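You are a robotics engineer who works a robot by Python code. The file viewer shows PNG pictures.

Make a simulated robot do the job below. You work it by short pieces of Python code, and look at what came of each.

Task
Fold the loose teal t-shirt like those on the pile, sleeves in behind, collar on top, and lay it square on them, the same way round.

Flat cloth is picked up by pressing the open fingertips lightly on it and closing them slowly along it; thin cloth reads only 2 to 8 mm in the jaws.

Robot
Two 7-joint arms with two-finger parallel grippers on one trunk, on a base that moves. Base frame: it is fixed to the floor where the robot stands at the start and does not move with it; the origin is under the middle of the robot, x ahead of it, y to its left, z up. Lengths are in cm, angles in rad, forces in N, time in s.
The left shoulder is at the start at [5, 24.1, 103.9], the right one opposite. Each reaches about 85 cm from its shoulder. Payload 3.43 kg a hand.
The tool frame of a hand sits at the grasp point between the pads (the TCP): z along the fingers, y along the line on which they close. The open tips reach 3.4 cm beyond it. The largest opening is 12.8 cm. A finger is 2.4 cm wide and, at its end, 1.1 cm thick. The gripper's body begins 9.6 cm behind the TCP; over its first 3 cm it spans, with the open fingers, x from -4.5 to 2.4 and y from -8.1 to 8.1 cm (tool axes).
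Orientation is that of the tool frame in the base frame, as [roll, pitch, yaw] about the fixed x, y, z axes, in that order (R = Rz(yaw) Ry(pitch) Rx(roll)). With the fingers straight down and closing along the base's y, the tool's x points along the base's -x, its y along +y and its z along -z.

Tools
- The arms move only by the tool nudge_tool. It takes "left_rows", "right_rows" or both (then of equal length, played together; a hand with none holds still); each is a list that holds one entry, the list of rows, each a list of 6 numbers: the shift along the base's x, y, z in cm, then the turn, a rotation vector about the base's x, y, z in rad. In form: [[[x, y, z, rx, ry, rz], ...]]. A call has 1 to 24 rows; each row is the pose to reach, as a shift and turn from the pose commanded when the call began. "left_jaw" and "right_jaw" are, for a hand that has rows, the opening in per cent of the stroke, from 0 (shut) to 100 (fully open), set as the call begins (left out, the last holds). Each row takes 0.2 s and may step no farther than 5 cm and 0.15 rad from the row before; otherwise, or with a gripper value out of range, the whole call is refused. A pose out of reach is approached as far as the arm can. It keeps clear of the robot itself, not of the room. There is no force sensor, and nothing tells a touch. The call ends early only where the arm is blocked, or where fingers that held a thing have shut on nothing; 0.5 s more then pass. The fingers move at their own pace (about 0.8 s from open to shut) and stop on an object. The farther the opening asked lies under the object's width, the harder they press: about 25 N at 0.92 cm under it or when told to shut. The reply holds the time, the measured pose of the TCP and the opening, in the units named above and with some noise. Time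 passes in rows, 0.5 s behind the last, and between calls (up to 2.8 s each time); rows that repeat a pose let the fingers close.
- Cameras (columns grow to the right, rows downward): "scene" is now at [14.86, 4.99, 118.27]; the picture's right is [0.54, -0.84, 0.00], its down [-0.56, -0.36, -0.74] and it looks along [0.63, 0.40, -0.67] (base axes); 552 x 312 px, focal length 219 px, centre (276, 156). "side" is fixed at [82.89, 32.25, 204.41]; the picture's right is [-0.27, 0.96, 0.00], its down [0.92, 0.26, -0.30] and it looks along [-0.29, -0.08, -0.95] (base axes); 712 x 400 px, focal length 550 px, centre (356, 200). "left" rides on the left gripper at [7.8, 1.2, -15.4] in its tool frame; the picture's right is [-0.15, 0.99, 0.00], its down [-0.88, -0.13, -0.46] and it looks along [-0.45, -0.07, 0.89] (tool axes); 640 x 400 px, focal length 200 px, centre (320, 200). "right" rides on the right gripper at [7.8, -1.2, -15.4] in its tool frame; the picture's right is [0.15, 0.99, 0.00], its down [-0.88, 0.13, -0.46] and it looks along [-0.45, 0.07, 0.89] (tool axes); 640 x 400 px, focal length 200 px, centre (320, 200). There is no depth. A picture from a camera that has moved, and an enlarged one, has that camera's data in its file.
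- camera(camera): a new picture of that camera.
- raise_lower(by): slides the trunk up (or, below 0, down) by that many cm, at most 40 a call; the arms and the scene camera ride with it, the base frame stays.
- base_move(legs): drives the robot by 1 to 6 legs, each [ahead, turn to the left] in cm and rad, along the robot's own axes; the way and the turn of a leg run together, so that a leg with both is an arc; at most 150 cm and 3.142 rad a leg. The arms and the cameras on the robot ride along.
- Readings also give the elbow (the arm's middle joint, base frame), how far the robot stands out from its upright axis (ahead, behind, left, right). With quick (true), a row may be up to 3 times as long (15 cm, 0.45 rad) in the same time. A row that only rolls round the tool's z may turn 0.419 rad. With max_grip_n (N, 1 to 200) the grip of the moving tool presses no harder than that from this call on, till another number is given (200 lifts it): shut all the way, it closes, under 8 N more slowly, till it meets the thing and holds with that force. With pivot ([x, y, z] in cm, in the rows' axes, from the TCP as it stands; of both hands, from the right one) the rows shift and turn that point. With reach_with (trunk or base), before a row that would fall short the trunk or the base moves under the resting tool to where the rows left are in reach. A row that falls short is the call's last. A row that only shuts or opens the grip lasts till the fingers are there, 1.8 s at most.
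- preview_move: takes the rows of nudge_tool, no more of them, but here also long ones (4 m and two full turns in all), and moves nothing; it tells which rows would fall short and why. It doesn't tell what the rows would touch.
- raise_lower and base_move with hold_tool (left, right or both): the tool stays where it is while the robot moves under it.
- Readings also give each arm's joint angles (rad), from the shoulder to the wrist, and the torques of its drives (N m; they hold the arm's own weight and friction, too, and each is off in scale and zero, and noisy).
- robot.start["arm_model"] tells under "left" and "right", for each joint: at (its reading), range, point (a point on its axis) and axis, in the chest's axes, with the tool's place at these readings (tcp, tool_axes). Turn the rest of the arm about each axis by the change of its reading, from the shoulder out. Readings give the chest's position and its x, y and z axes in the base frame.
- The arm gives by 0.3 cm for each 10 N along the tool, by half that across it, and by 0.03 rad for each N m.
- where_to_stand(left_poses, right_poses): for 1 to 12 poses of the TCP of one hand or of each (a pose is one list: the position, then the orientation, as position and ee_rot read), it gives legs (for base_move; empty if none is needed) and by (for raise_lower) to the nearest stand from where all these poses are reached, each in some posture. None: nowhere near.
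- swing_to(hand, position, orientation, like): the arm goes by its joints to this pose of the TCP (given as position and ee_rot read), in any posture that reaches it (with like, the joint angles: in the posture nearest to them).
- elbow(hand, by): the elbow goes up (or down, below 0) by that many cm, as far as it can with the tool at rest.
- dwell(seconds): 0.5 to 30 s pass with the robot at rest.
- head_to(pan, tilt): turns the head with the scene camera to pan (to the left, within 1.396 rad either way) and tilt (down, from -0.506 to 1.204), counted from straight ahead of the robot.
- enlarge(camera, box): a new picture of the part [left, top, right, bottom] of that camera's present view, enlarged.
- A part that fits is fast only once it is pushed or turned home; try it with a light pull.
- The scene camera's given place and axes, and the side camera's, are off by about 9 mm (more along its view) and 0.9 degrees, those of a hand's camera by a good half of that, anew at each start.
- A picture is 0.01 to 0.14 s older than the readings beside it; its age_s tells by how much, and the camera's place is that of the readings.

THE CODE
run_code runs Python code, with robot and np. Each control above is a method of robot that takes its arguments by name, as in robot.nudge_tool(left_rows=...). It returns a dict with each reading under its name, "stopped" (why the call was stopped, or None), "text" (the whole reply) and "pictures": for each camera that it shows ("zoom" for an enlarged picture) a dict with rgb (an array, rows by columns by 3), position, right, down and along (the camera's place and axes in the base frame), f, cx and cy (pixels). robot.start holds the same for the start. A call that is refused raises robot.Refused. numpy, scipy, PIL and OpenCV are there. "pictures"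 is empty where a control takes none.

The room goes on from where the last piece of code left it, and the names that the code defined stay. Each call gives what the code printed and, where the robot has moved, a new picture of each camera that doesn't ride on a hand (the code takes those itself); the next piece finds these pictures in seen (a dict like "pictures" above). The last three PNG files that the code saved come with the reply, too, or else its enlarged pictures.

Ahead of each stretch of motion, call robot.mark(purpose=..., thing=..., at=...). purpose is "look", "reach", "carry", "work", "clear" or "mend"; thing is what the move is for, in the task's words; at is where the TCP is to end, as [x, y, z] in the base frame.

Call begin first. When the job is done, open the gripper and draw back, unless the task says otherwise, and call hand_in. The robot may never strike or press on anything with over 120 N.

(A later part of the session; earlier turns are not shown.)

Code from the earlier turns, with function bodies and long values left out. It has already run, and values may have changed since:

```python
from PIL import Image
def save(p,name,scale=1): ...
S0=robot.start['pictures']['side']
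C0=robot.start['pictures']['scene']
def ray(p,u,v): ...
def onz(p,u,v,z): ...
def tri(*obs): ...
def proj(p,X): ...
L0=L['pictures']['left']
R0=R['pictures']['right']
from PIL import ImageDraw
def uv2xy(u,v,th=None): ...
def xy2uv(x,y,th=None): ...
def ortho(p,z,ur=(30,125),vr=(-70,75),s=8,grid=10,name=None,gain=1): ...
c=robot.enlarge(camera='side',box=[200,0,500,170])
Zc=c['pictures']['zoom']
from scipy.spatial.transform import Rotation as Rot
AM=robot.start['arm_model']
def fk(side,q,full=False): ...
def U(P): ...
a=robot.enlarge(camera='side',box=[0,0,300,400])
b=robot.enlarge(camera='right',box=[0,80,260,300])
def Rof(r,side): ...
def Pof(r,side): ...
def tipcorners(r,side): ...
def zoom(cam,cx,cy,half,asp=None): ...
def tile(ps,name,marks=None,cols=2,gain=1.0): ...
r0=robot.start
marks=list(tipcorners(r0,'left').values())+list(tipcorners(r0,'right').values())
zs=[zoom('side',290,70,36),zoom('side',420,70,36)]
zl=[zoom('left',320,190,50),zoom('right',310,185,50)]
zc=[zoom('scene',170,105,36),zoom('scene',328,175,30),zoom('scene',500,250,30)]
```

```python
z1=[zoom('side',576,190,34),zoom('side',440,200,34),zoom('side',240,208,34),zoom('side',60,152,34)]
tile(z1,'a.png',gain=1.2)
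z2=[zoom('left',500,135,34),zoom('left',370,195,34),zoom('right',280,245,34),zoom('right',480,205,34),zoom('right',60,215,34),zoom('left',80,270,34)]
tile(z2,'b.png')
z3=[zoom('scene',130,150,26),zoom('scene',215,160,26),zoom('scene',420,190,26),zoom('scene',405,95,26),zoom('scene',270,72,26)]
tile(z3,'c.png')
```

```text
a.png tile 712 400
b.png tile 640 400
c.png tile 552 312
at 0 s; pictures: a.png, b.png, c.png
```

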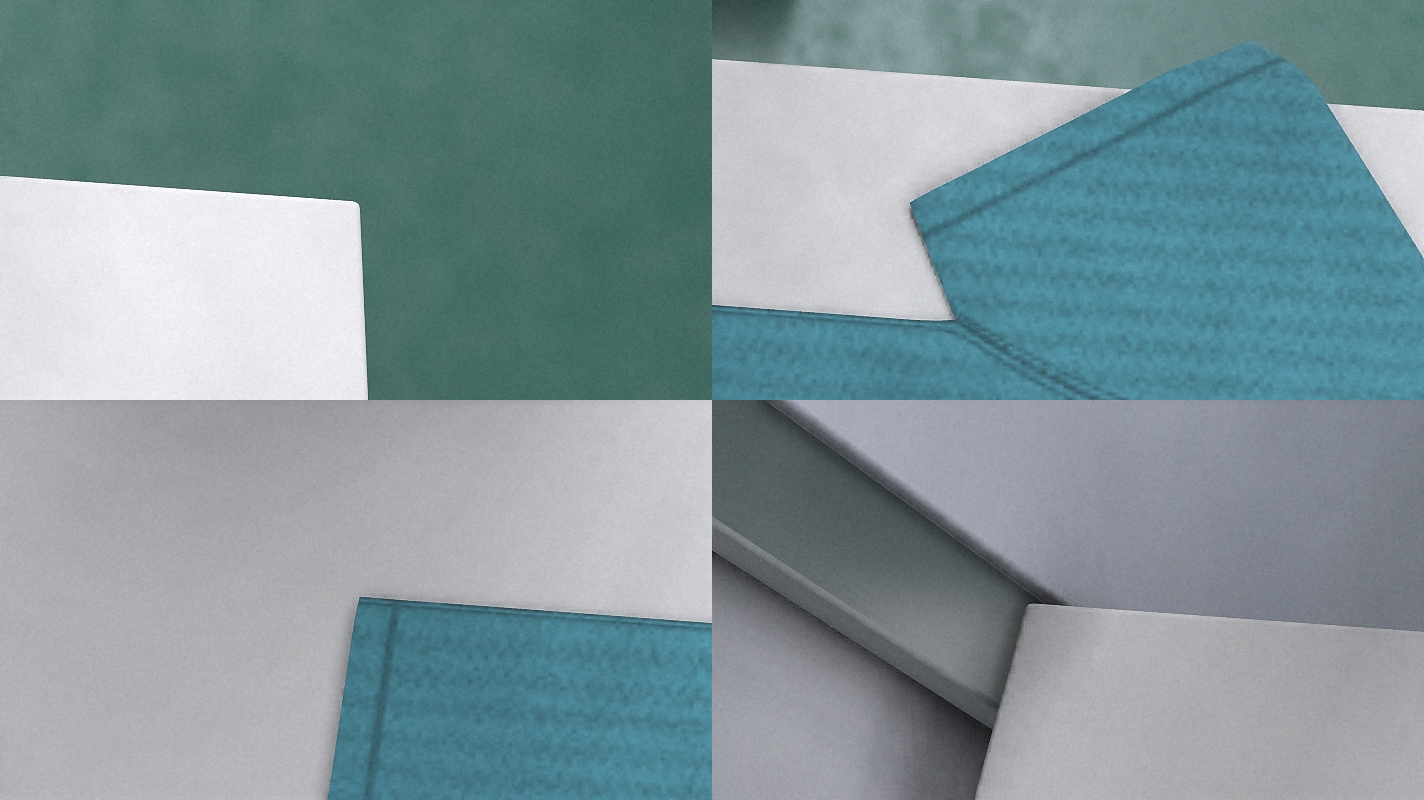

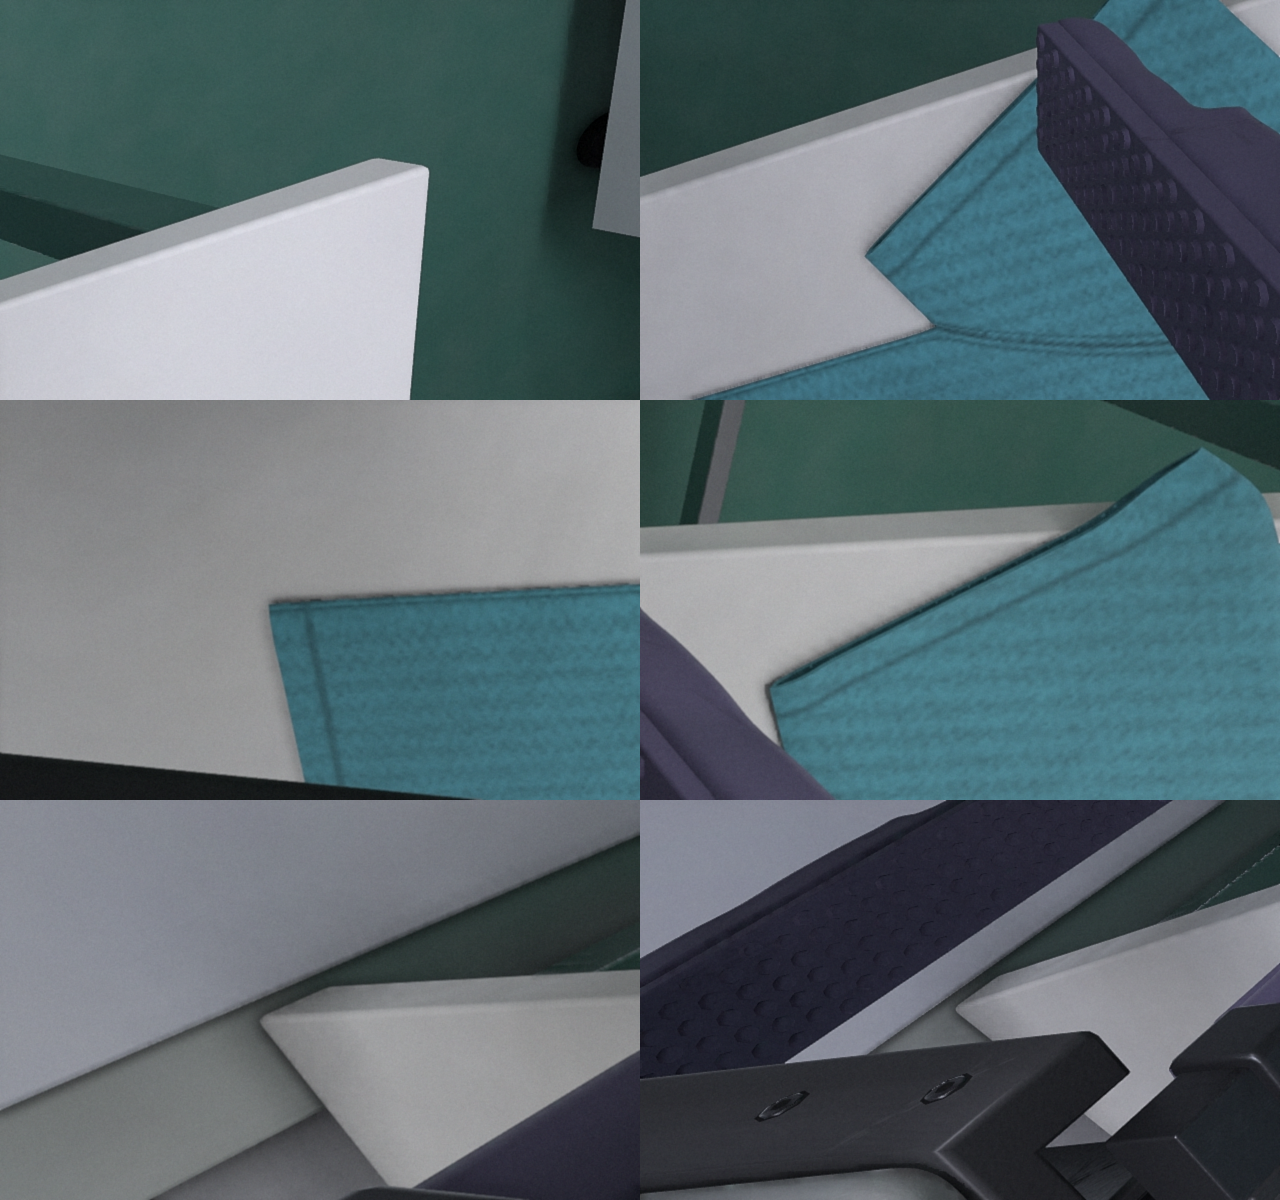

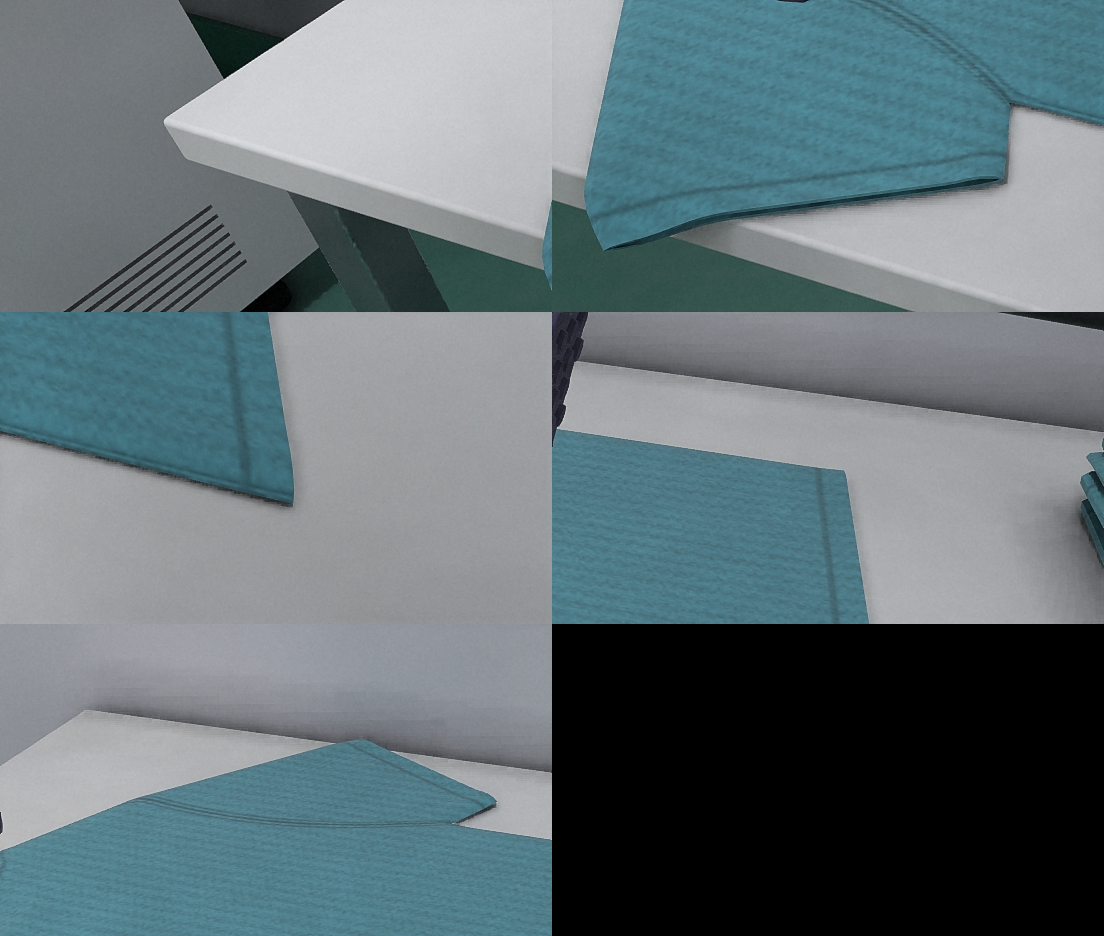

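```python
from scipy.optimize import least_squares
CAMS=['side','scene','left','right']
CAL={c:np.zeros(6) for c in CAMS}
def cor(p,cam,x=None):
    x=CAL[cam] if x is None else x
    M=np.stack([p['right'],p['down'],p['along']],1).astype(float)
    u_,_,vt=np.linalg.svd(M); M=u_@vt
    M2=M@Rot.from_rotvec(x[3:]).as_matrix()
    q=dict(p); q['position']=np.array(p['position'])+M@x[:3]; q['right'],q['down'],q['along']=M2.T
    return q
TL=tipcorners(r0,'left');TR=tipcorners(r0,'right')
known=[('side',zs[0],212,232,TR[(-1,-1,'i')]),('side',zs[0],230,181,TR[(-1,1,'i')]),('side',zs[0],541,318,TR[(1,-1,'i')]),
('side',zs[1],160,220,TL[(-1,-1,'i')]),('side',zs[1],513,309,TL[(1,-1,'i')]),
('left',zl[0],66,170,TL[(-1,1,'i')]),('left',zl[0],92,250,TL[(-1,-1,'i')]),('left',zl[0],570,100,TL[(1,1,'i')]),('left',zl[0],569,185,TL[(1,-1,'i')]),
('right',zl[1],43,102,TR[(-1,1,'i')]),('right',zl[1],46,203,TR[(-1,-1,'i')]),('right',zl[1],618,183,TR[(1,1,'i')]),('right',zl[1],591,270,TR[(1,-1,'i')]),
('scene',zc[0],76,124,TL[(1,1,'i')]),('scene',zc[0],156,92,TL[(1,-1,'i')]),('scene',zc[0],418,272,TL[(-1,1,'i')]),
('scene',zc[1],284,227,TR[(1,1,'i')]),('scene',zc[1],332,153,TR[(1,-1,'i')]),('scene',zc[2],220,202,TR[(-1,1,'i')]),('scene',zc[2],209,80,TR[(-1,-1,'i')])]
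pts={'NL':(0,[('side',z1[0],360,202),('left',z2[0],429,168),('scene',z3[0],163,122)]),
'NR':(0,[('side',z1[3],1028-712,203),('right',z2[4],258,220),('left',z2[5],954-640,210)]),
'armpit':(0.3,[('side',z1[1],956-712,320),('left',z2[1],935-640,326),('scene',z3[1],1011-552,103)]),
'cufflow':(0.4,[('side',z1[1],910-712,203),('left',z2[1],866-640,256),('right',z2[3],769-640,287),('scene',z3[1],1005-552,179)]),
'tip':(None,[('side',z1[1],1250-712,41),('right',z2[3],1201-640,48),('scene',z3[1],605-552,250)]),
'hem':(0.3,[('side',z1[2],360,197),('right',z2[2],270,205),('scene',z3[2],293,505-312)])}
names=list(pts)
def res(x):
    cal={c:x[6*i:6*i+6] for i,c in enumerate(CAMS)}; h=x[24]; r=[]
    for c in CAMS:
        k=0.6 if c in('left','right') else 1
        r+=list(cal[c][:3]/(np.array([.7,.7,1.6])*k))+list(cal[c][3:]/(0.012*k))
    def e(c,p,u,v,X,s):
        q=cor(p,c,cal[c]); dist=np.linalg.norm(X-q['position'])
        return list((proj(q,X)-[u,v])/np.hypot(2,s*p['f']/dist))
    for c,p,u,v,X in known: r+=e(c,p,u,v,X,0.1)
    for j,n in enumerate(names):
        X=x[25+3*j:28+3*j]
        if pts[n][0] is not None: r.append((X[2]-h-pts[n][0])/0.12)
        for c,p,u,v in pts[n][1]: r+=e(c,p,u,v,X,0.08)
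    return np.array(r)
x0=np.r_[np.zeros(24),81.5,np.concatenate([tri(*[(p,u,v) for c,p,u,v in pts[n][1]])[0] for n in names])]
sol=least_squares(res,x0); x=sol.x
cov=np.linalg.inv(sol.jac.T@sol.jac)
print('chi2',2*sol.cost,len(sol.fun)-len(x),'h',x[24],np.sqrt(cov[24,24]))
for i,c in enumerate(CAMS): CAL[c]=x[6*i:6*i+6].copy(); print(c,CAL[c][:3].round(2),np.degrees(CAL[c][3:]).round(2))
for j,n in enumerate(names): print(n,x[25+3*j:28+3*j].round(2))
d=x[25:28]-x[28:31]; TH=np.arctan2(-d[0],d[1]); print(np.degrees(TH),np.linalg.norm(d))
H=x[24]
ortho(cor(S0,'side'),H+.3,name='a.png'); ortho(cor(C0,'scene'),H+.3,name='b.png')
```

```text
chi2 24.287250489898362 64 h 81.9370610643104 0.19668389391186475
side [-0.46 -0.05  1.59] [-0.17 -0.66 -0.09]
scene [-0.64 -0.33 -0.56] [ 0.67  0.18 -0.1 ]
left [-0.    0.03 -0.58] [-0.04 -0.05 -0.34]
right [ 0.67 -0.08  2.08] [0.24 0.22 0.31]
NL [30.08 68.06 81.92]
NR [ 54.74 -52.86  81.94]
armpit [47.   35.29 82.23]
cufflow [42.97 32.44 82.34]
tip [32.25 43.82 81.34]
hem [55.45 -5.21 82.25]
11.529484923963828 123.40637836405317
at 0 s; pictures: a.png, b.png
```

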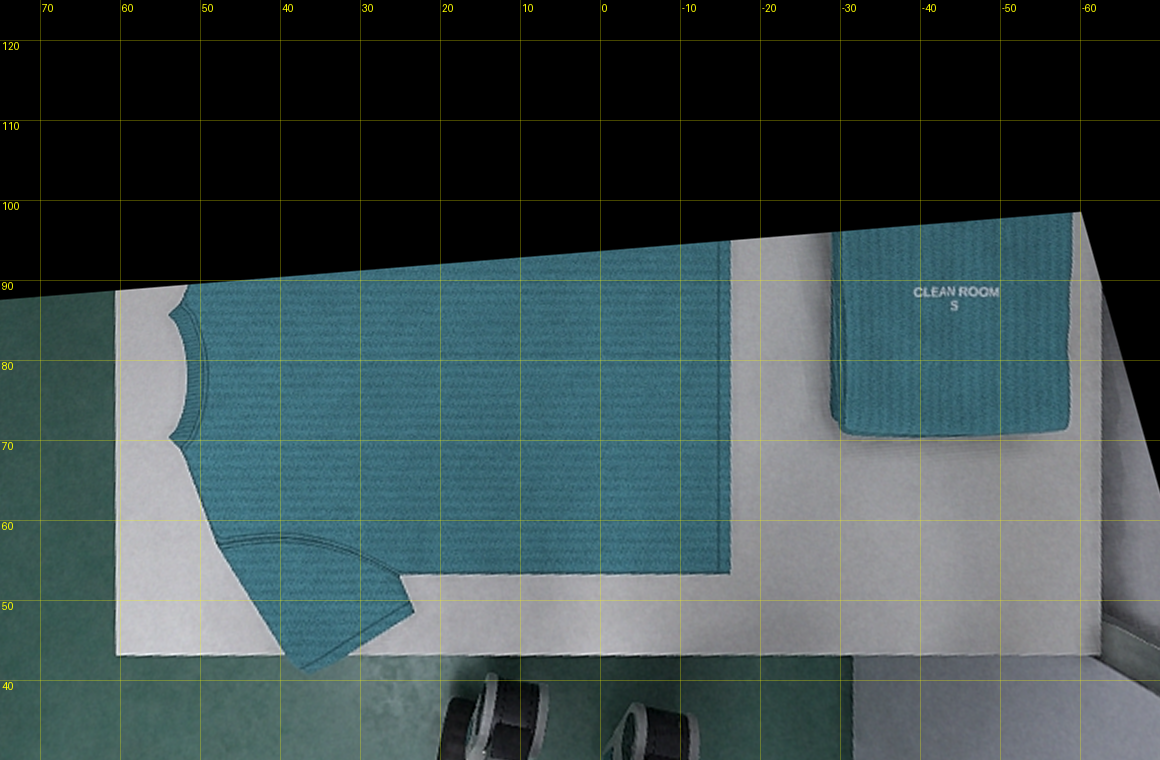

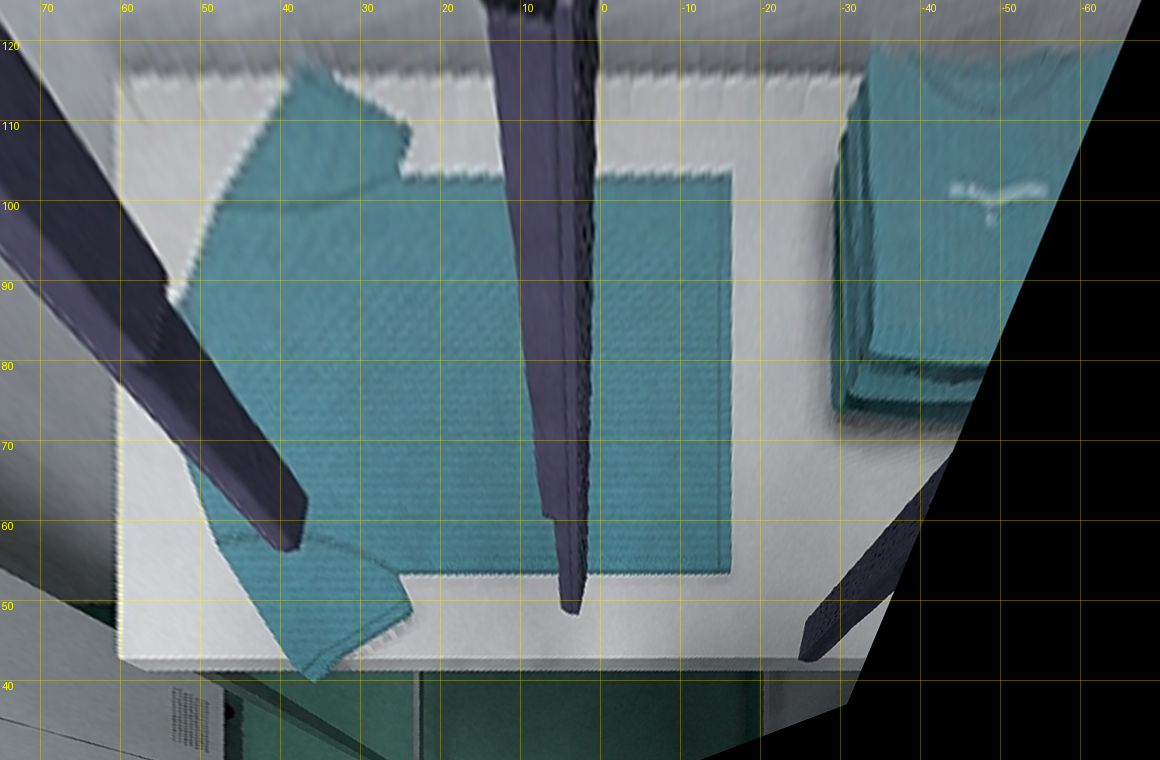

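```python
p1=[zoom('scene',480,100,26),zoom('scene',490,150,26),zoom('scene',520,108,26),zoom('scene',500,125,45)]
tile(p1,'a.png',gain=1.15)
p2=[zoom('side',140,300,34),zoom('side',85,355,34),zoom('side',60,290,34),zoom('side',130,366,34)]
tile(p2,'b.png',gain=1.3)
```

```text
a.png tile 552 312
b.png tile 712 400
at 0 s; pictures: a.png, b.png
```

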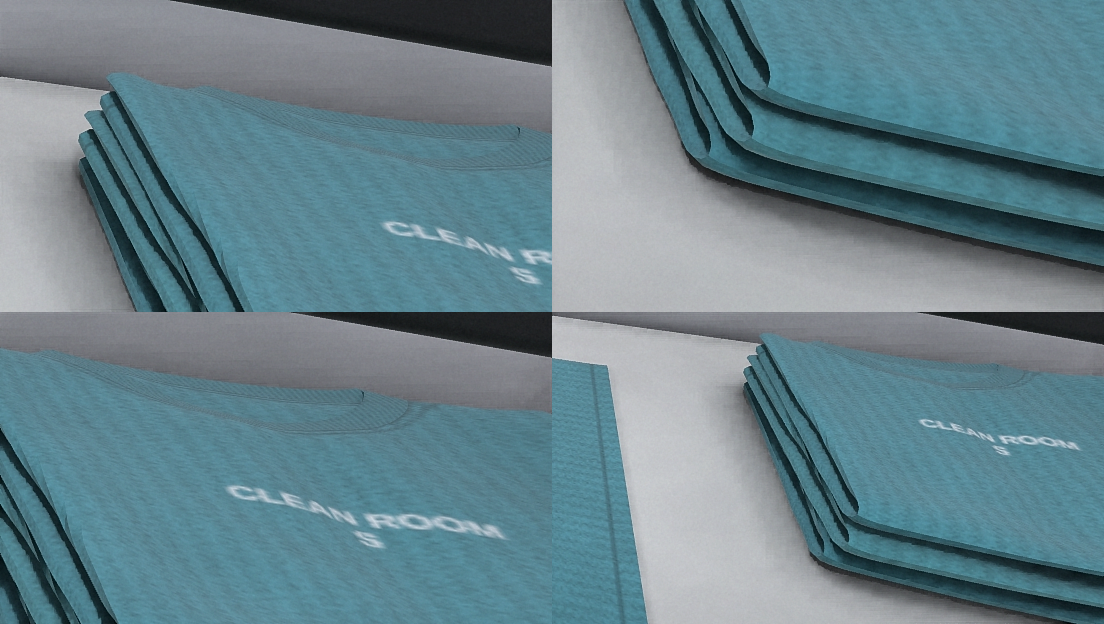

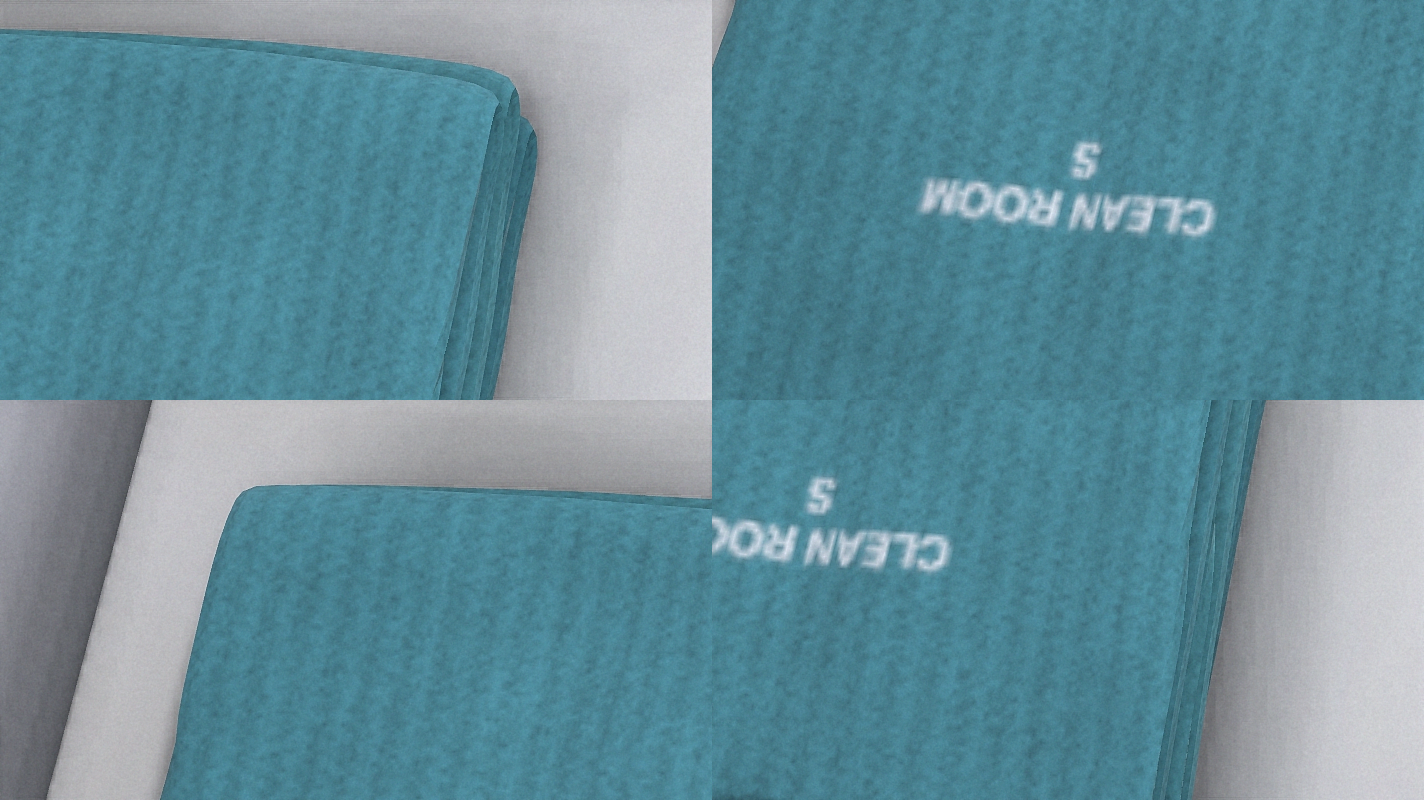

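```python
sc=lambda p:cor(p,'scene'); sd=lambda p:cor(p,'side')
for n,o in dict(S=((sc(p1[2]),370,540-312),(sd(p2[1]),1086-712,161)),C=((sc(p1[2]),238,492-312),(sd(p2[1]),1200-712,218)),M=((sc(p1[2]),488,531-312),(sd(p2[1]),936-712,197)),corner=((sc(p1[1]),768-552,84),(sd(p2[0]),497,103))).items():
    X,e=tri(*o); print(n,U(X),e)
ortho(sd(S0),86.3,ur=(60,115),vr=(-70,-15),s=12,grid=5,name='a.png',gain=1.2); ortho(sc(p1[3]),86.3,ur=(60,115),vr=(-70,-15),s=12,grid=5,name='b.png')
```

```text
S [ 86.9 -41.9  87. ] [0.05, 0.05]
C [ 88.5 -37.1  87.7] [0.03, 0.03]
M [ 88.5 -46.5  87.6] [0.01, 0.01]
corner [ 72.6 -28.7  87.3] [0.04, 0.04]
at 0 s; pictures: a.png, b.png
```

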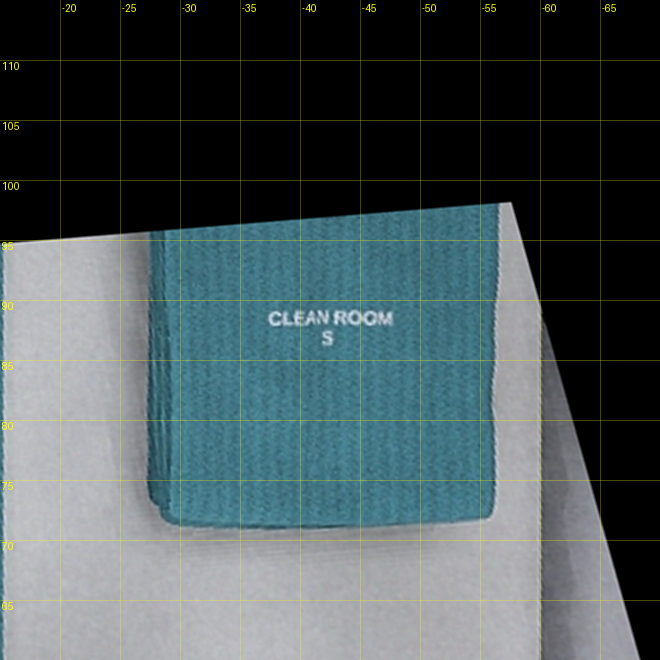

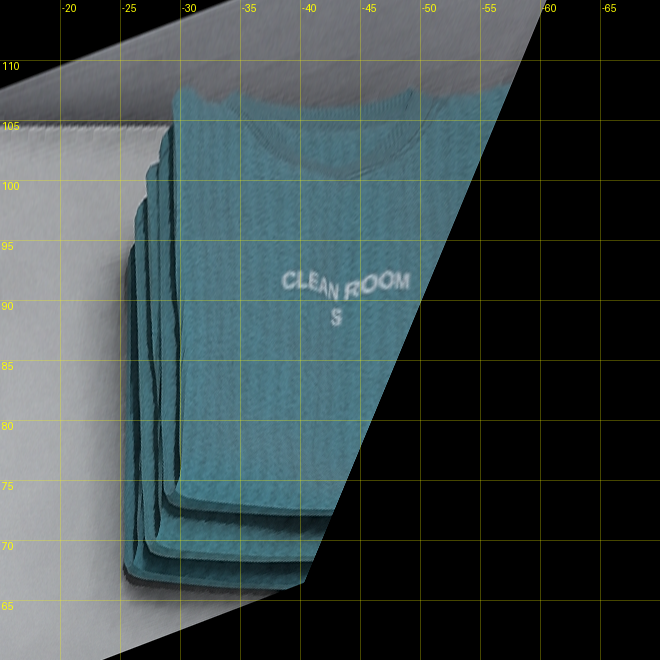

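```python
from scipy.interpolate import PchipInterpolator
from scipy.spatial.transform import Slerp, RotationSpline
RT=Rot.from_euler('z',TH).as_matrix()
def W(u,v,z): return RT@np.array([u,v,z],float)
def ori(tilt=0,yaw=0,lean=0):
    # tilt: fingers point ahead (about the closing axis); lean: fingers point to the left; yaw about vertical; table axes, degrees
    return RT@Rot.from_euler('z',yaw,degrees=True).as_matrix()@Rot.from_euler('x',lean,degrees=True).as_matrix()@Rot.from_euler('y',-tilt,degrees=True).as_matrix()@np.diag([-1.,1,-1])
def tip(u,v,h,R):
    # pose whose lowest fingertip edge is at (u,v) and h above the table
    s=-np.sign(R[2,0]) if abs(R[2,0])>1e-3 else 0
    off=3.4*R[:,2]+1.2*s*R[:,0]*min(1,abs(R[2,0])/0.15)
    return (W(u,v,H+h)-off,R)
def tc(u,v,h,R): return (W(u,v,H+h)-3.4*R[:,2],R)   # centre of the fingertips' end
CMD={s:(Pof(r0,s),Rof(r0,s)) for s in('left','right')}
def path(start,wps,n,times=None,ease=True):
    P=np.array([start[0]]+[w[0] for w in wps]); Rs=Rot.from_matrix([start[1]]+[w[1] for w in wps])
    T=P+3.4*Rs.as_matrix()[:,:,2]
    if times is None:
        d=np.linalg.norm(np.diff(T,axis=0),axis=1)+20*(Rs[1:]*Rs[:-1].inv()).magnitude()+1e-3
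        times=np.r_[0,np.cumsum(d)]/d.sum()
    else: times=np.r_[0,times]/times[-1]
    s=np.arange(1,n+1)/n
    if ease: s=0.45*s+0.55*(3*s**2-2*s**3)
    s=np.clip(s,0,1)
    Ts=PchipInterpolator(times,T)(s); Rr=Slerp(times,Rs)(s).as_matrix()
    return [(t-3.4*R[:,2],R) for t,R in zip(Ts,Rr)]
def rows(side,poses):
    P0,R0_=CMD[side]
    return [[float(v) for v in np.r_[P-P0,Rot.from_matrix(R@R0_.T).as_rotvec()]] for P,R in poses]
def steps(side,poses):
    q=[CMD[side]]+poses
    return max(np.linalg.norm(a[0]-b[0]) for a,b in zip(q,q[1:])),max(Rot.from_matrix(a[1]@b[1].T).magnitude() for a,b in zip(q,q[1:]))
def plan(l=None,r=None,n=None,times=None,ease=True,vmax=4.6,wmax=0.14):
    for k in ([n] if n else range(1,60)):
        ps={s:path(CMD[s],w,k,times,ease) for s,w in(('left',l),('right',r)) if w}
        st=[steps(s,p) for s,p in ps.items()]
        if n or all(a<=vmax and b<=wmax for a,b in st): return ps
def prev(ps):
    r=robot.preview_move(**{s+'_rows':[rows(s,p)] for s,p in ps.items()}); print(r['text']); return r
def show(r):
    for s in('left','right'):
        P,R=Pof(r,s),Rof(r,s)
        print(s,'tip',(RT.T@(P+3.4*R[:,2])-[0,0,H]).round(2),'err',(RT.T@(P-CMD[s][0])).round(2),'rot err',round(Rot.from_matrix(R@CMD[s][1].T).magnitude(),3),'gap',r[s+'_finger_gap'],'elbow',U(r[s+'_elbow']))
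        print('   q',r[s+'_joint angles'],'tau',r[s+'_joint torques'])
    print('t',r['t'],'stopped',r['stopped'],'base',r['robot x, y, heading'],'chest',r['chest position'])
LOG=[]
def go(ps,lj=None,rj=None,quiet=False,**kw):
    global last
    a={s+'_rows':[rows(s,p)] for s,p in ps.items()}
    if lj is not None: a['left_jaw']=float(np.clip(lj/12.8*100,0,100))
    if rj is not None: a['right_jaw']=float(np.clip(rj/12.8*100,0,100))
    r=robot.nudge_tool(**a,**kw); last=r; LOG.append(r)
    for s,p in ps.items(): CMD[s]=p[-1]
    if not quiet: show(r)
    if r['stopped']: print(r['text'])
    return r
Rp=ori(20)
Lh=tip(45.8,34.0,2.0,Rp); Rh=tip(54.4,-12.4,2.0,Rp)
ps=plan(l=[tip(43,33,9,ori(15,-3)),Lh],r=[tip(50,-11,9,ori(15,-3)),Rh])
print(len(ps['left'])); r=prev(ps)
# the whole of the first fold, as long rows
test={'left':[Lh,tip(45.8,32,0,Rp),tc(35,32,2,ori(0)),tc(52,32,16,ori(0)),tc(67,32,3,ori(0))],'right':[Rh,tip(54.4,-10.4,0,Rp),tc(43.5,-10.4,2,ori(10)),tc(52,-10.4,8,ori(5)),tc(59,-10.4,3,ori(0))]}
r=prev(test)
```

```text
9
every row is in reach
every row is in reach
at 0 s; pictures: scene, side
```

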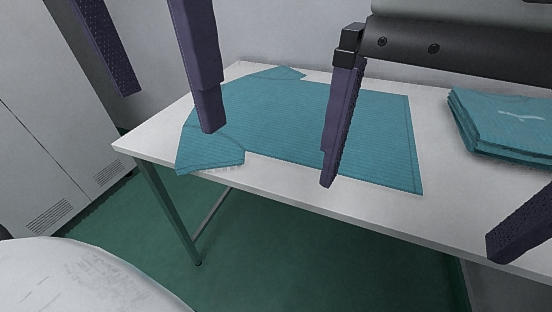

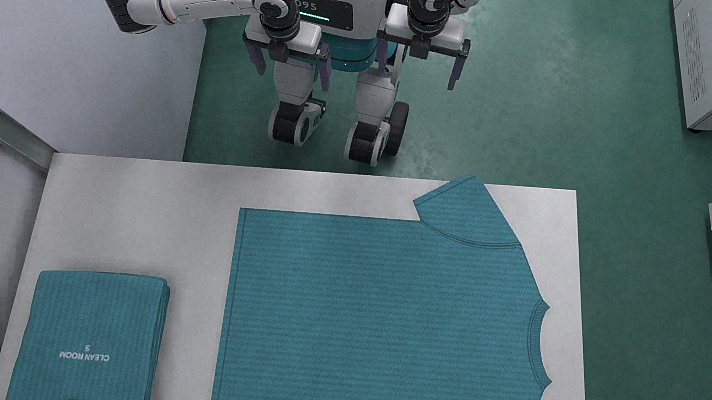

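```python
Lh=tip(45.8,34.0,1.3,Rp); Rh=tip(54.4,-12.3,1.3,Rp)
robot.mark(purpose='reach',thing='loose teal t-shirt, near sleeve and near hem corner',at=list(tip(45.8,34,0,Rp)[0]))
ps=plan(l=[tip(42.5,33,9,ori(15,-3)),Lh],r=[tip(50,-11,9,ori(15,-3)),Rh],n=10)
r=go(ps,lj=4.8,rj=4.8)
def hands():
    return robot.camera(camera='left')['pictures']['left'],robot.camera(camera='right')['pictures']['right']
hl,hr=hands()
zl2=[zoom('left',320,200,70),zoom('right',320,200,70)]
tile([hl,hr]+zl2,'a.png')
```

```text
left tip [46.9  34.    1.69] err [-0.04  0.01 -0.02] rot err 0.002 gap 4.86 elbow [16.9 52.  96.6]
   q [-0.084, 1.311, 0.428, 2.225, -1.827, 1.74, -2.429] tau [5.51, 10.23, 5.61, -0.12, -0.3, -0.28, 0.02]
right tip [ 55.5  -12.29   1.7 ] err [-0.02  0.01 -0.01] rot err 0.003 gap 4.75 elbow [ 28.2 -36.3 110. ]
   q [1.78, 0.251, -1.695, 1.461, -1.658, 1.339, -2.108] tau [16.35, 1.89, 7.07, -0.89, -0.48, -0.18, 0.06]
t 2.6 stopped None base [0.3, -0.01, -0.002] chest [-0.01, -0.0, 103.89]
a.png tile 640 400
at 3 s; pictures: scene, side, a.png
```

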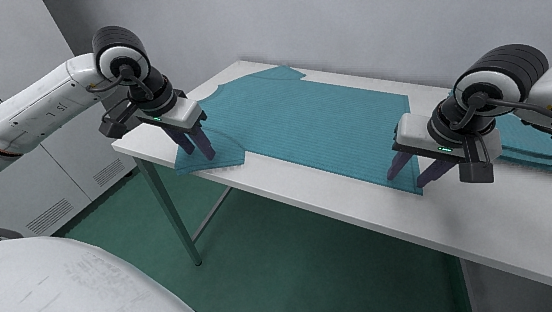

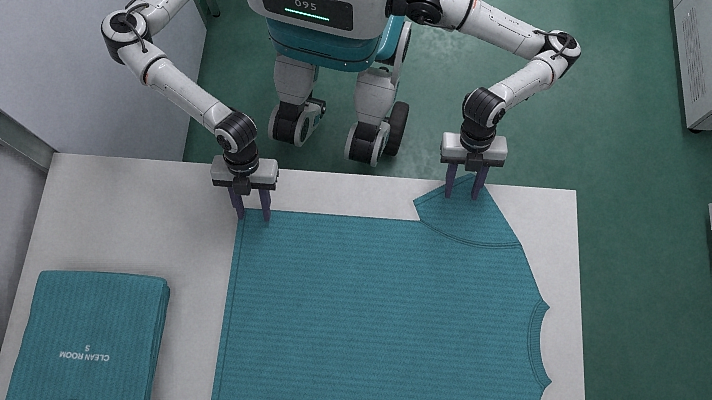

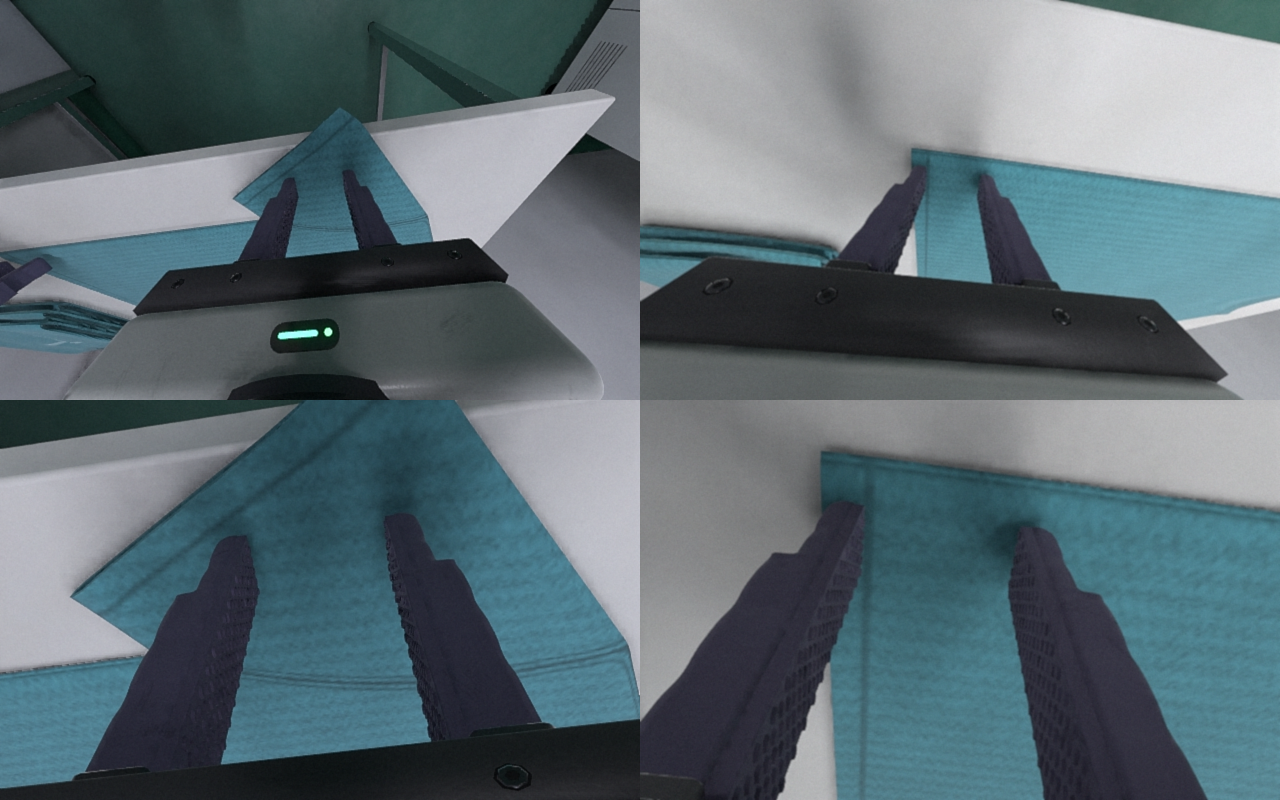

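```python
pts['hem'][1].append(('right',zl2[1],181,52)); pts['cufflow'][1].append(('left',zl2[0],72,197)); pts['tip'][1].append(('left',hl,338,108)); pts['NL'][1].append(('left',hl,616,97))
sol=least_squares(res,x); x=sol.x; cov=np.linalg.inv(sol.jac.T@sol.jac)
print('chi2',2*sol.cost,'h',x[24],np.sqrt(cov[24,24]))
for i,c in enumerate(CAMS): CAL[c]=x[6*i:6*i+6].copy(); print(c,CAL[c][:3].round(2),np.degrees(CAL[c][3:]).round(2))
for j,n in enumerate(names): print(n,(RT.T@x[25+3*j:28+3*j]).round(2))
```

```text
chi2 26.406924106728802 h 81.80389204971658 0.12968551024305458
side [-0.5  -0.2   1.31] [-0.28 -0.64 -0.07]
scene [-0.64 -0.36 -0.56] [ 0.6   0.17 -0.1 ]
left [-0.01  0.06 -0.63] [ 0.03 -0.03 -0.34]
right [ 0.68 -0.08  2.1 ] [0.26 0.19 0.32]
NL [43.11 60.85 81.77]
NR [ 43.1  -62.92  81.81]
armpit [53.17 25.23 82.1 ]
cufflow [48.66 23.26 82.2 ]
tip [40.4  36.59 81.21]
hem [ 53.38 -16.26  82.14]
at 3 s; pictures: none, as the robot has not moved
```

```python
H=81.8
def jac(side,r):
    P,T,pts_,axs=fk(side,r[side+'_joint angles'],True)
    return np.stack([np.cross(axs[i],(P+3.4*T[:,2])-pts_[i])/100 for i in range(7)],1)
def dF(side,ra,rb):
    J=jac(side,rb); dt=np.array(rb[side+'_joint torques'])-np.array(ra[side+'_joint torques'])
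    C=np.array(rb['chest axes']).T
    return (RT.T@C@np.linalg.lstsq(J.T,dt,rcond=None)[0]).round(1)
ra=last
r=go(plan(l=[tip(45.6,34,0.1,Rp)],r=[tip(54.3,-12.3,0.1,Rp)],n=3))
for s in('left','right'): print(s,dF(s,ra,r))
tile([zoom('left',320,190,40),zoom('right',310,180,40)],'a.png')
```

```text
left tip [46.77 34.05  0.84] err [0.02 0.05 0.32] rot err 0.007 gap 4.86 elbow [16.6 51.7 95.5]
   q [-0.113, 1.274, 0.438, 2.238, -1.868, 1.737, -2.44] tau [2.65, 8.4, 3.84, 0.1, 0.12, 0.18, -0.06]
right tip [ 55.45 -12.33   0.86] err [ 0.01 -0.03  0.34] rot err 0.005 gap 4.75 elbow [ 28.3 -36.4 109.5]
   q [1.765, 0.255, -1.705, 1.471, -1.679, 1.321, -2.096] tau [12.83, 1.4, 5.07, -0.43, -0.04, -0.15, 0.09]
t 3.5 stopped None base [0.3, -0.01, -0.002] chest [-0.07, -0.03, 103.92]
left [-0.8 -0.9 -6.6]
right [ 0.9  0.8 -6.9]
a.png tile 640 400
at 4 s; pictures: scene, side, a.png
```

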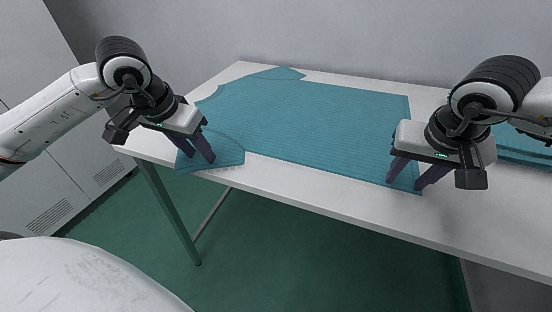

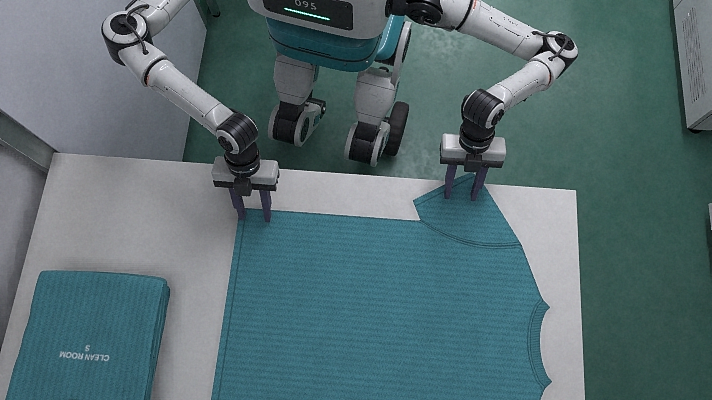

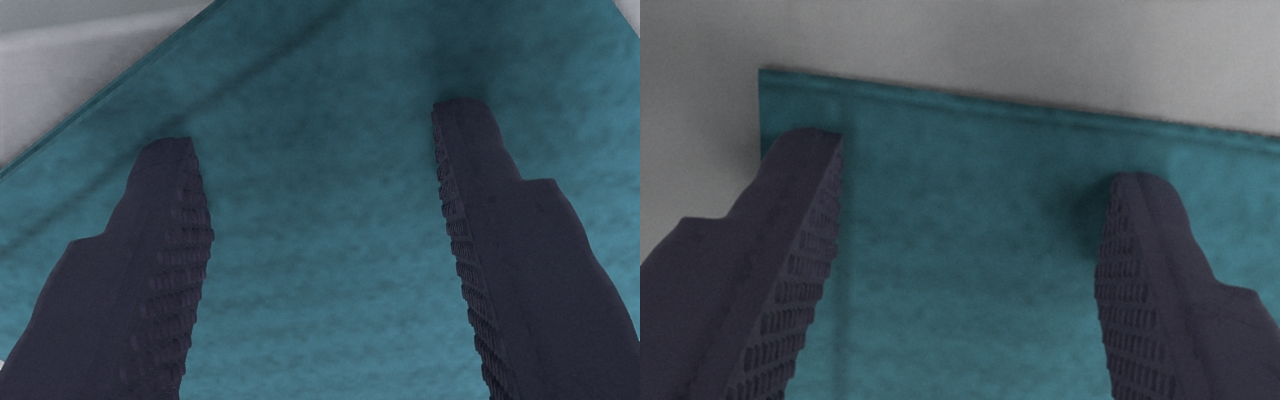

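```python
ps=plan(l=[tip(45.6,32.6,0.2,Rp)],r=[tip(54.3,-10.4,0.2,Rp)],n=4,ease=False)
ps={s:p+[p[-1]]*2 for s,p in ps.items()}
r=go(ps,lj=0,rj=0,max_grip_n=7)
for s in('left','right'): print(s,dF(s,ra,r))
print(r['text'][:400])
tile([zoom('left',320,180,70),zoom('right',310,180,70)],'a.png',gain=1.2)
tile([zoom('scene',205,150,35),zoom('scene',400,175,35)],'b.png',gain=1.2)
```

```text
left tip [46.75 32.58  0.85] err [-0.   -0.02  0.22] rot err 0.009 gap 0.43 elbow [17.1 52.  97.1]
   q [-0.073, 1.332, 0.358, 2.26, -1.845, 1.689, -2.367] tau [3.19, 8.38, 3.67, 0.33, 0.04, -0.02, 0.01]
right tip [ 55.45 -10.39   0.88] err [-0.01  0.02  0.25] rot err 0.01 gap 0.43 elbow [ 28.8 -34.9 109.6]
   q [1.765, 0.202, -1.703, 1.449, -1.684, 1.326, -2.065] tau [13.72, 1.44, 5.14, -0.62, -0.12, -0.26, 0.05]
t 7.0 stopped None base [0.3, -0.01, -0.002] chest [-0.06, -0.03, 103.89]
left [ 0.2 -1.8 -6.5]
right [ 1.1  0.6 -5.7]
t: 7.0
left_position: [38.13, 41.03, 85.83]
left_ee_rot: [-3.142, 0.358, -2.939]
left_finger_gap: 0.43
left_joint angles: [-0.073, 1.332, 0.358, 2.26, -1.845, 1.689, -2.367]
left_joint torques: [3.19, 8.38, 3.67, 0.33, 0.04, -0.02, 0.01]
left_elbow: [6.4, 54.4, 97.1]
right_position: [55.24, 0.67, 85.86]
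right_ee_rot: [-3.14, 0.358, -2.943]
right_finger_gap: 0.43
right_joint angles: [1.765, 0.202, 
a.png tile 640 400
b.png tile 552 312
at 7 s; pictures: scene, side, a.png, b.png
```

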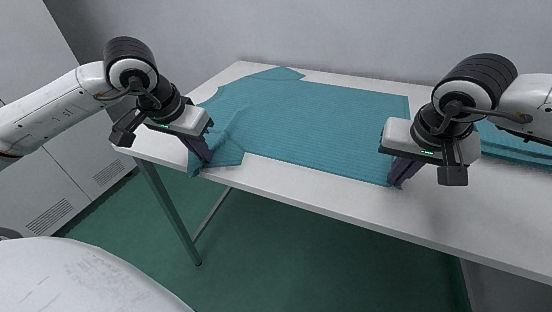

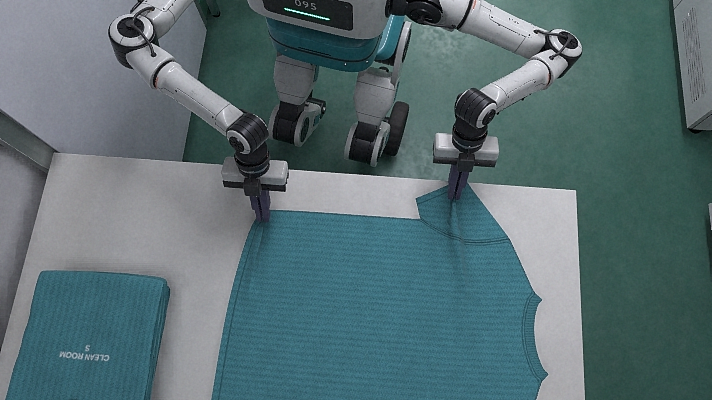

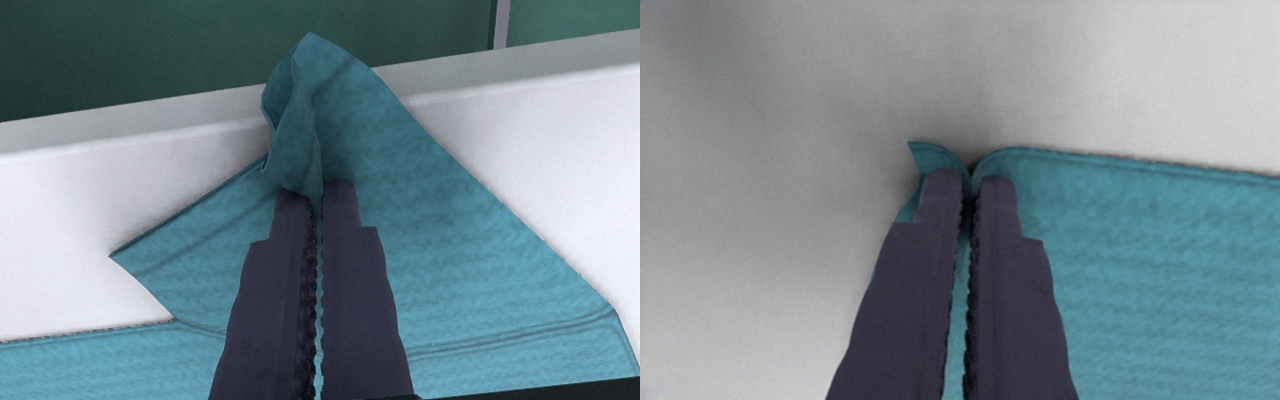

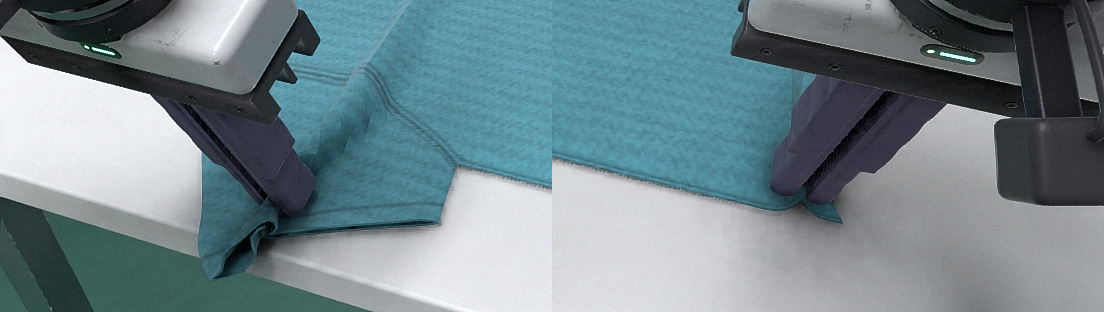

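```python
robot.mark(purpose='work',thing='loose teal t-shirt: draw it nearer and fold the near side in',at=list(tc(64,32.6,3,ori(0))[0]))
ps=plan(l=[tc(44.5,32.6,1.8,ori(16)),tc(35.0,32.6,2.2,ori(5))],r=[tc(53.2,-10.4,1.8,ori(18)),tc(43.6,-10.4,2.0,ori(14))],n=9)
r=go(ps,lj=0,rj=0,max_grip_n=20)
def look(cam='side',z=None,**k):
    p=robot.camera(camera=cam)['pictures'][cam]
    return ortho(cor(p,cam),H+0.35 if z is None else z,**k)
look(ur=(30,100),vr=(-30,62),s=12,grid=5,name='a.png',gain=1.2)
```

```text
left tip [34.95 32.57  2.24] err [-0.05 -0.03  0.04] rot err 0.004 gap 0.36 elbow [14.5 52.8 97.8]
   q [-0.429, 1.326, 0.855, 2.4, -1.492, 1.958, -2.257] tau [3.72, 8.93, 4.37, -0.85, -0.05, 0.02, -0.07]
right tip [ 43.6  -10.39   1.99] err [-0.01  0.02 -0.01] rot err 0.004 gap 0.36 elbow [ 26.8 -38.5 111.4]
   q [1.831, 0.335, -1.656, 1.841, -1.571, 1.443, -1.829] tau [13.61, 1.16, 6.98, -1.46, -0.32, 0.01, -0.03]
t 9.3 stopped None base [0.3, -0.01, -0.002] chest [0.0, -0.01, 103.86]
at 10 s; pictures: scene, side, a.png
```

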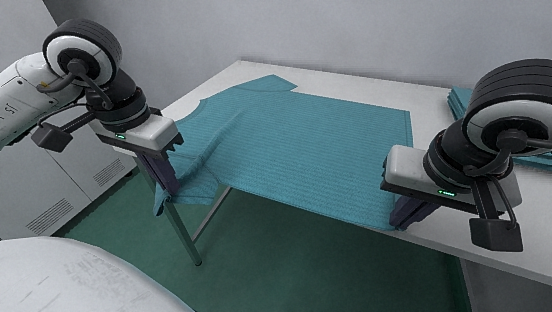

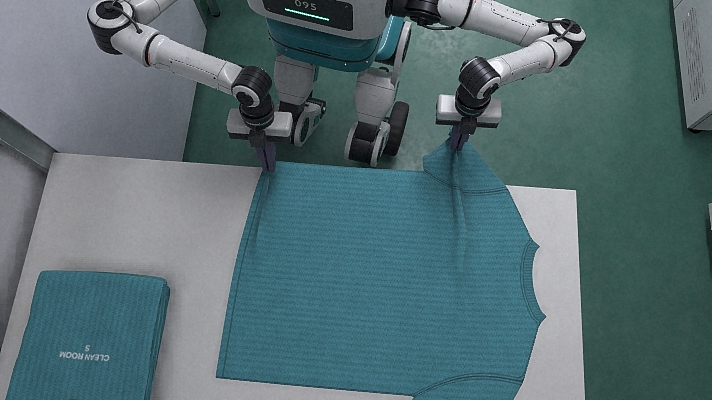

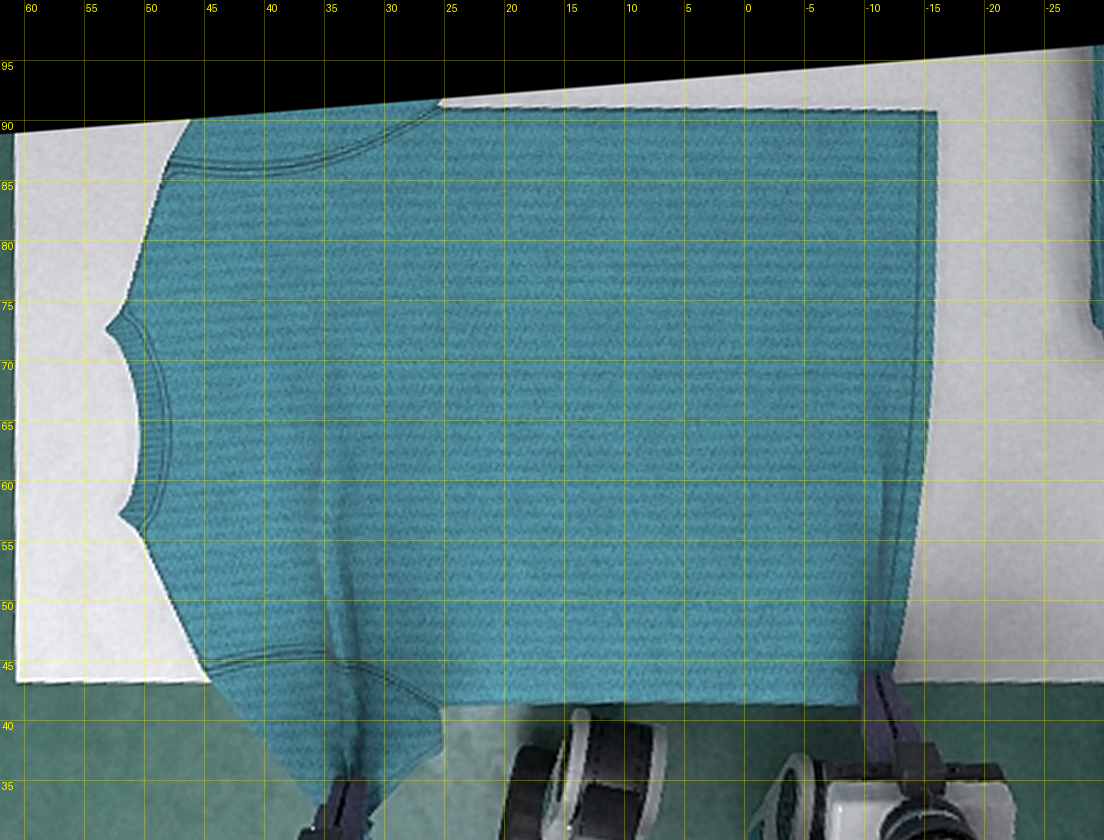

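```python
lw=[tc(39.5,32.6,9.5,ori(5)),tc(47,32.6,13.5,ori(4)),tc(55,32.6,13.5,ori(2)),tc(62,32.6,9.0,ori(0)),tc(66,32.6,4.0,ori(-3))]
rw=[tc(45.6,-10.4,5.2,ori(12)),tc(49.3,-10.4,7.2,ori(8)),tc(53,-10.4,7.0,ori(4)),tc(56.2,-10.4,5.0,ori(1)),tc(58,-10.4,3.0,ori(0))]
ps=plan(l=lw,r=rw,n=14,times=[1,2,3,4,5]); print(steps('left',ps['left'])); rr=prev(ps)
if 'every row' in rr['text']:
    r=go(ps)
    look(ur=(35,100),vr=(-30,62),s=12,grid=5,name='a.png',gain=1.2)
    tile([zoom('scene',230,120,45),zoom('scene',370,150,45)],'b.png',gain=1.1)
    tile(list(hands()),'c.png',gain=1.1)
```

```text
(np.float64(3.8155574493055484), 0.017440571461255265)
left hand would fall short: row 14 (row 14: joint 1, 7 at its end (1 is at the shoulder); short by 0.7 cm and 0.0 rad; another posture of the arm reaches the last pose; with reach_with the robot looks for a place from which the rows are in reach)
at 10 s; pictures: scene, side
```

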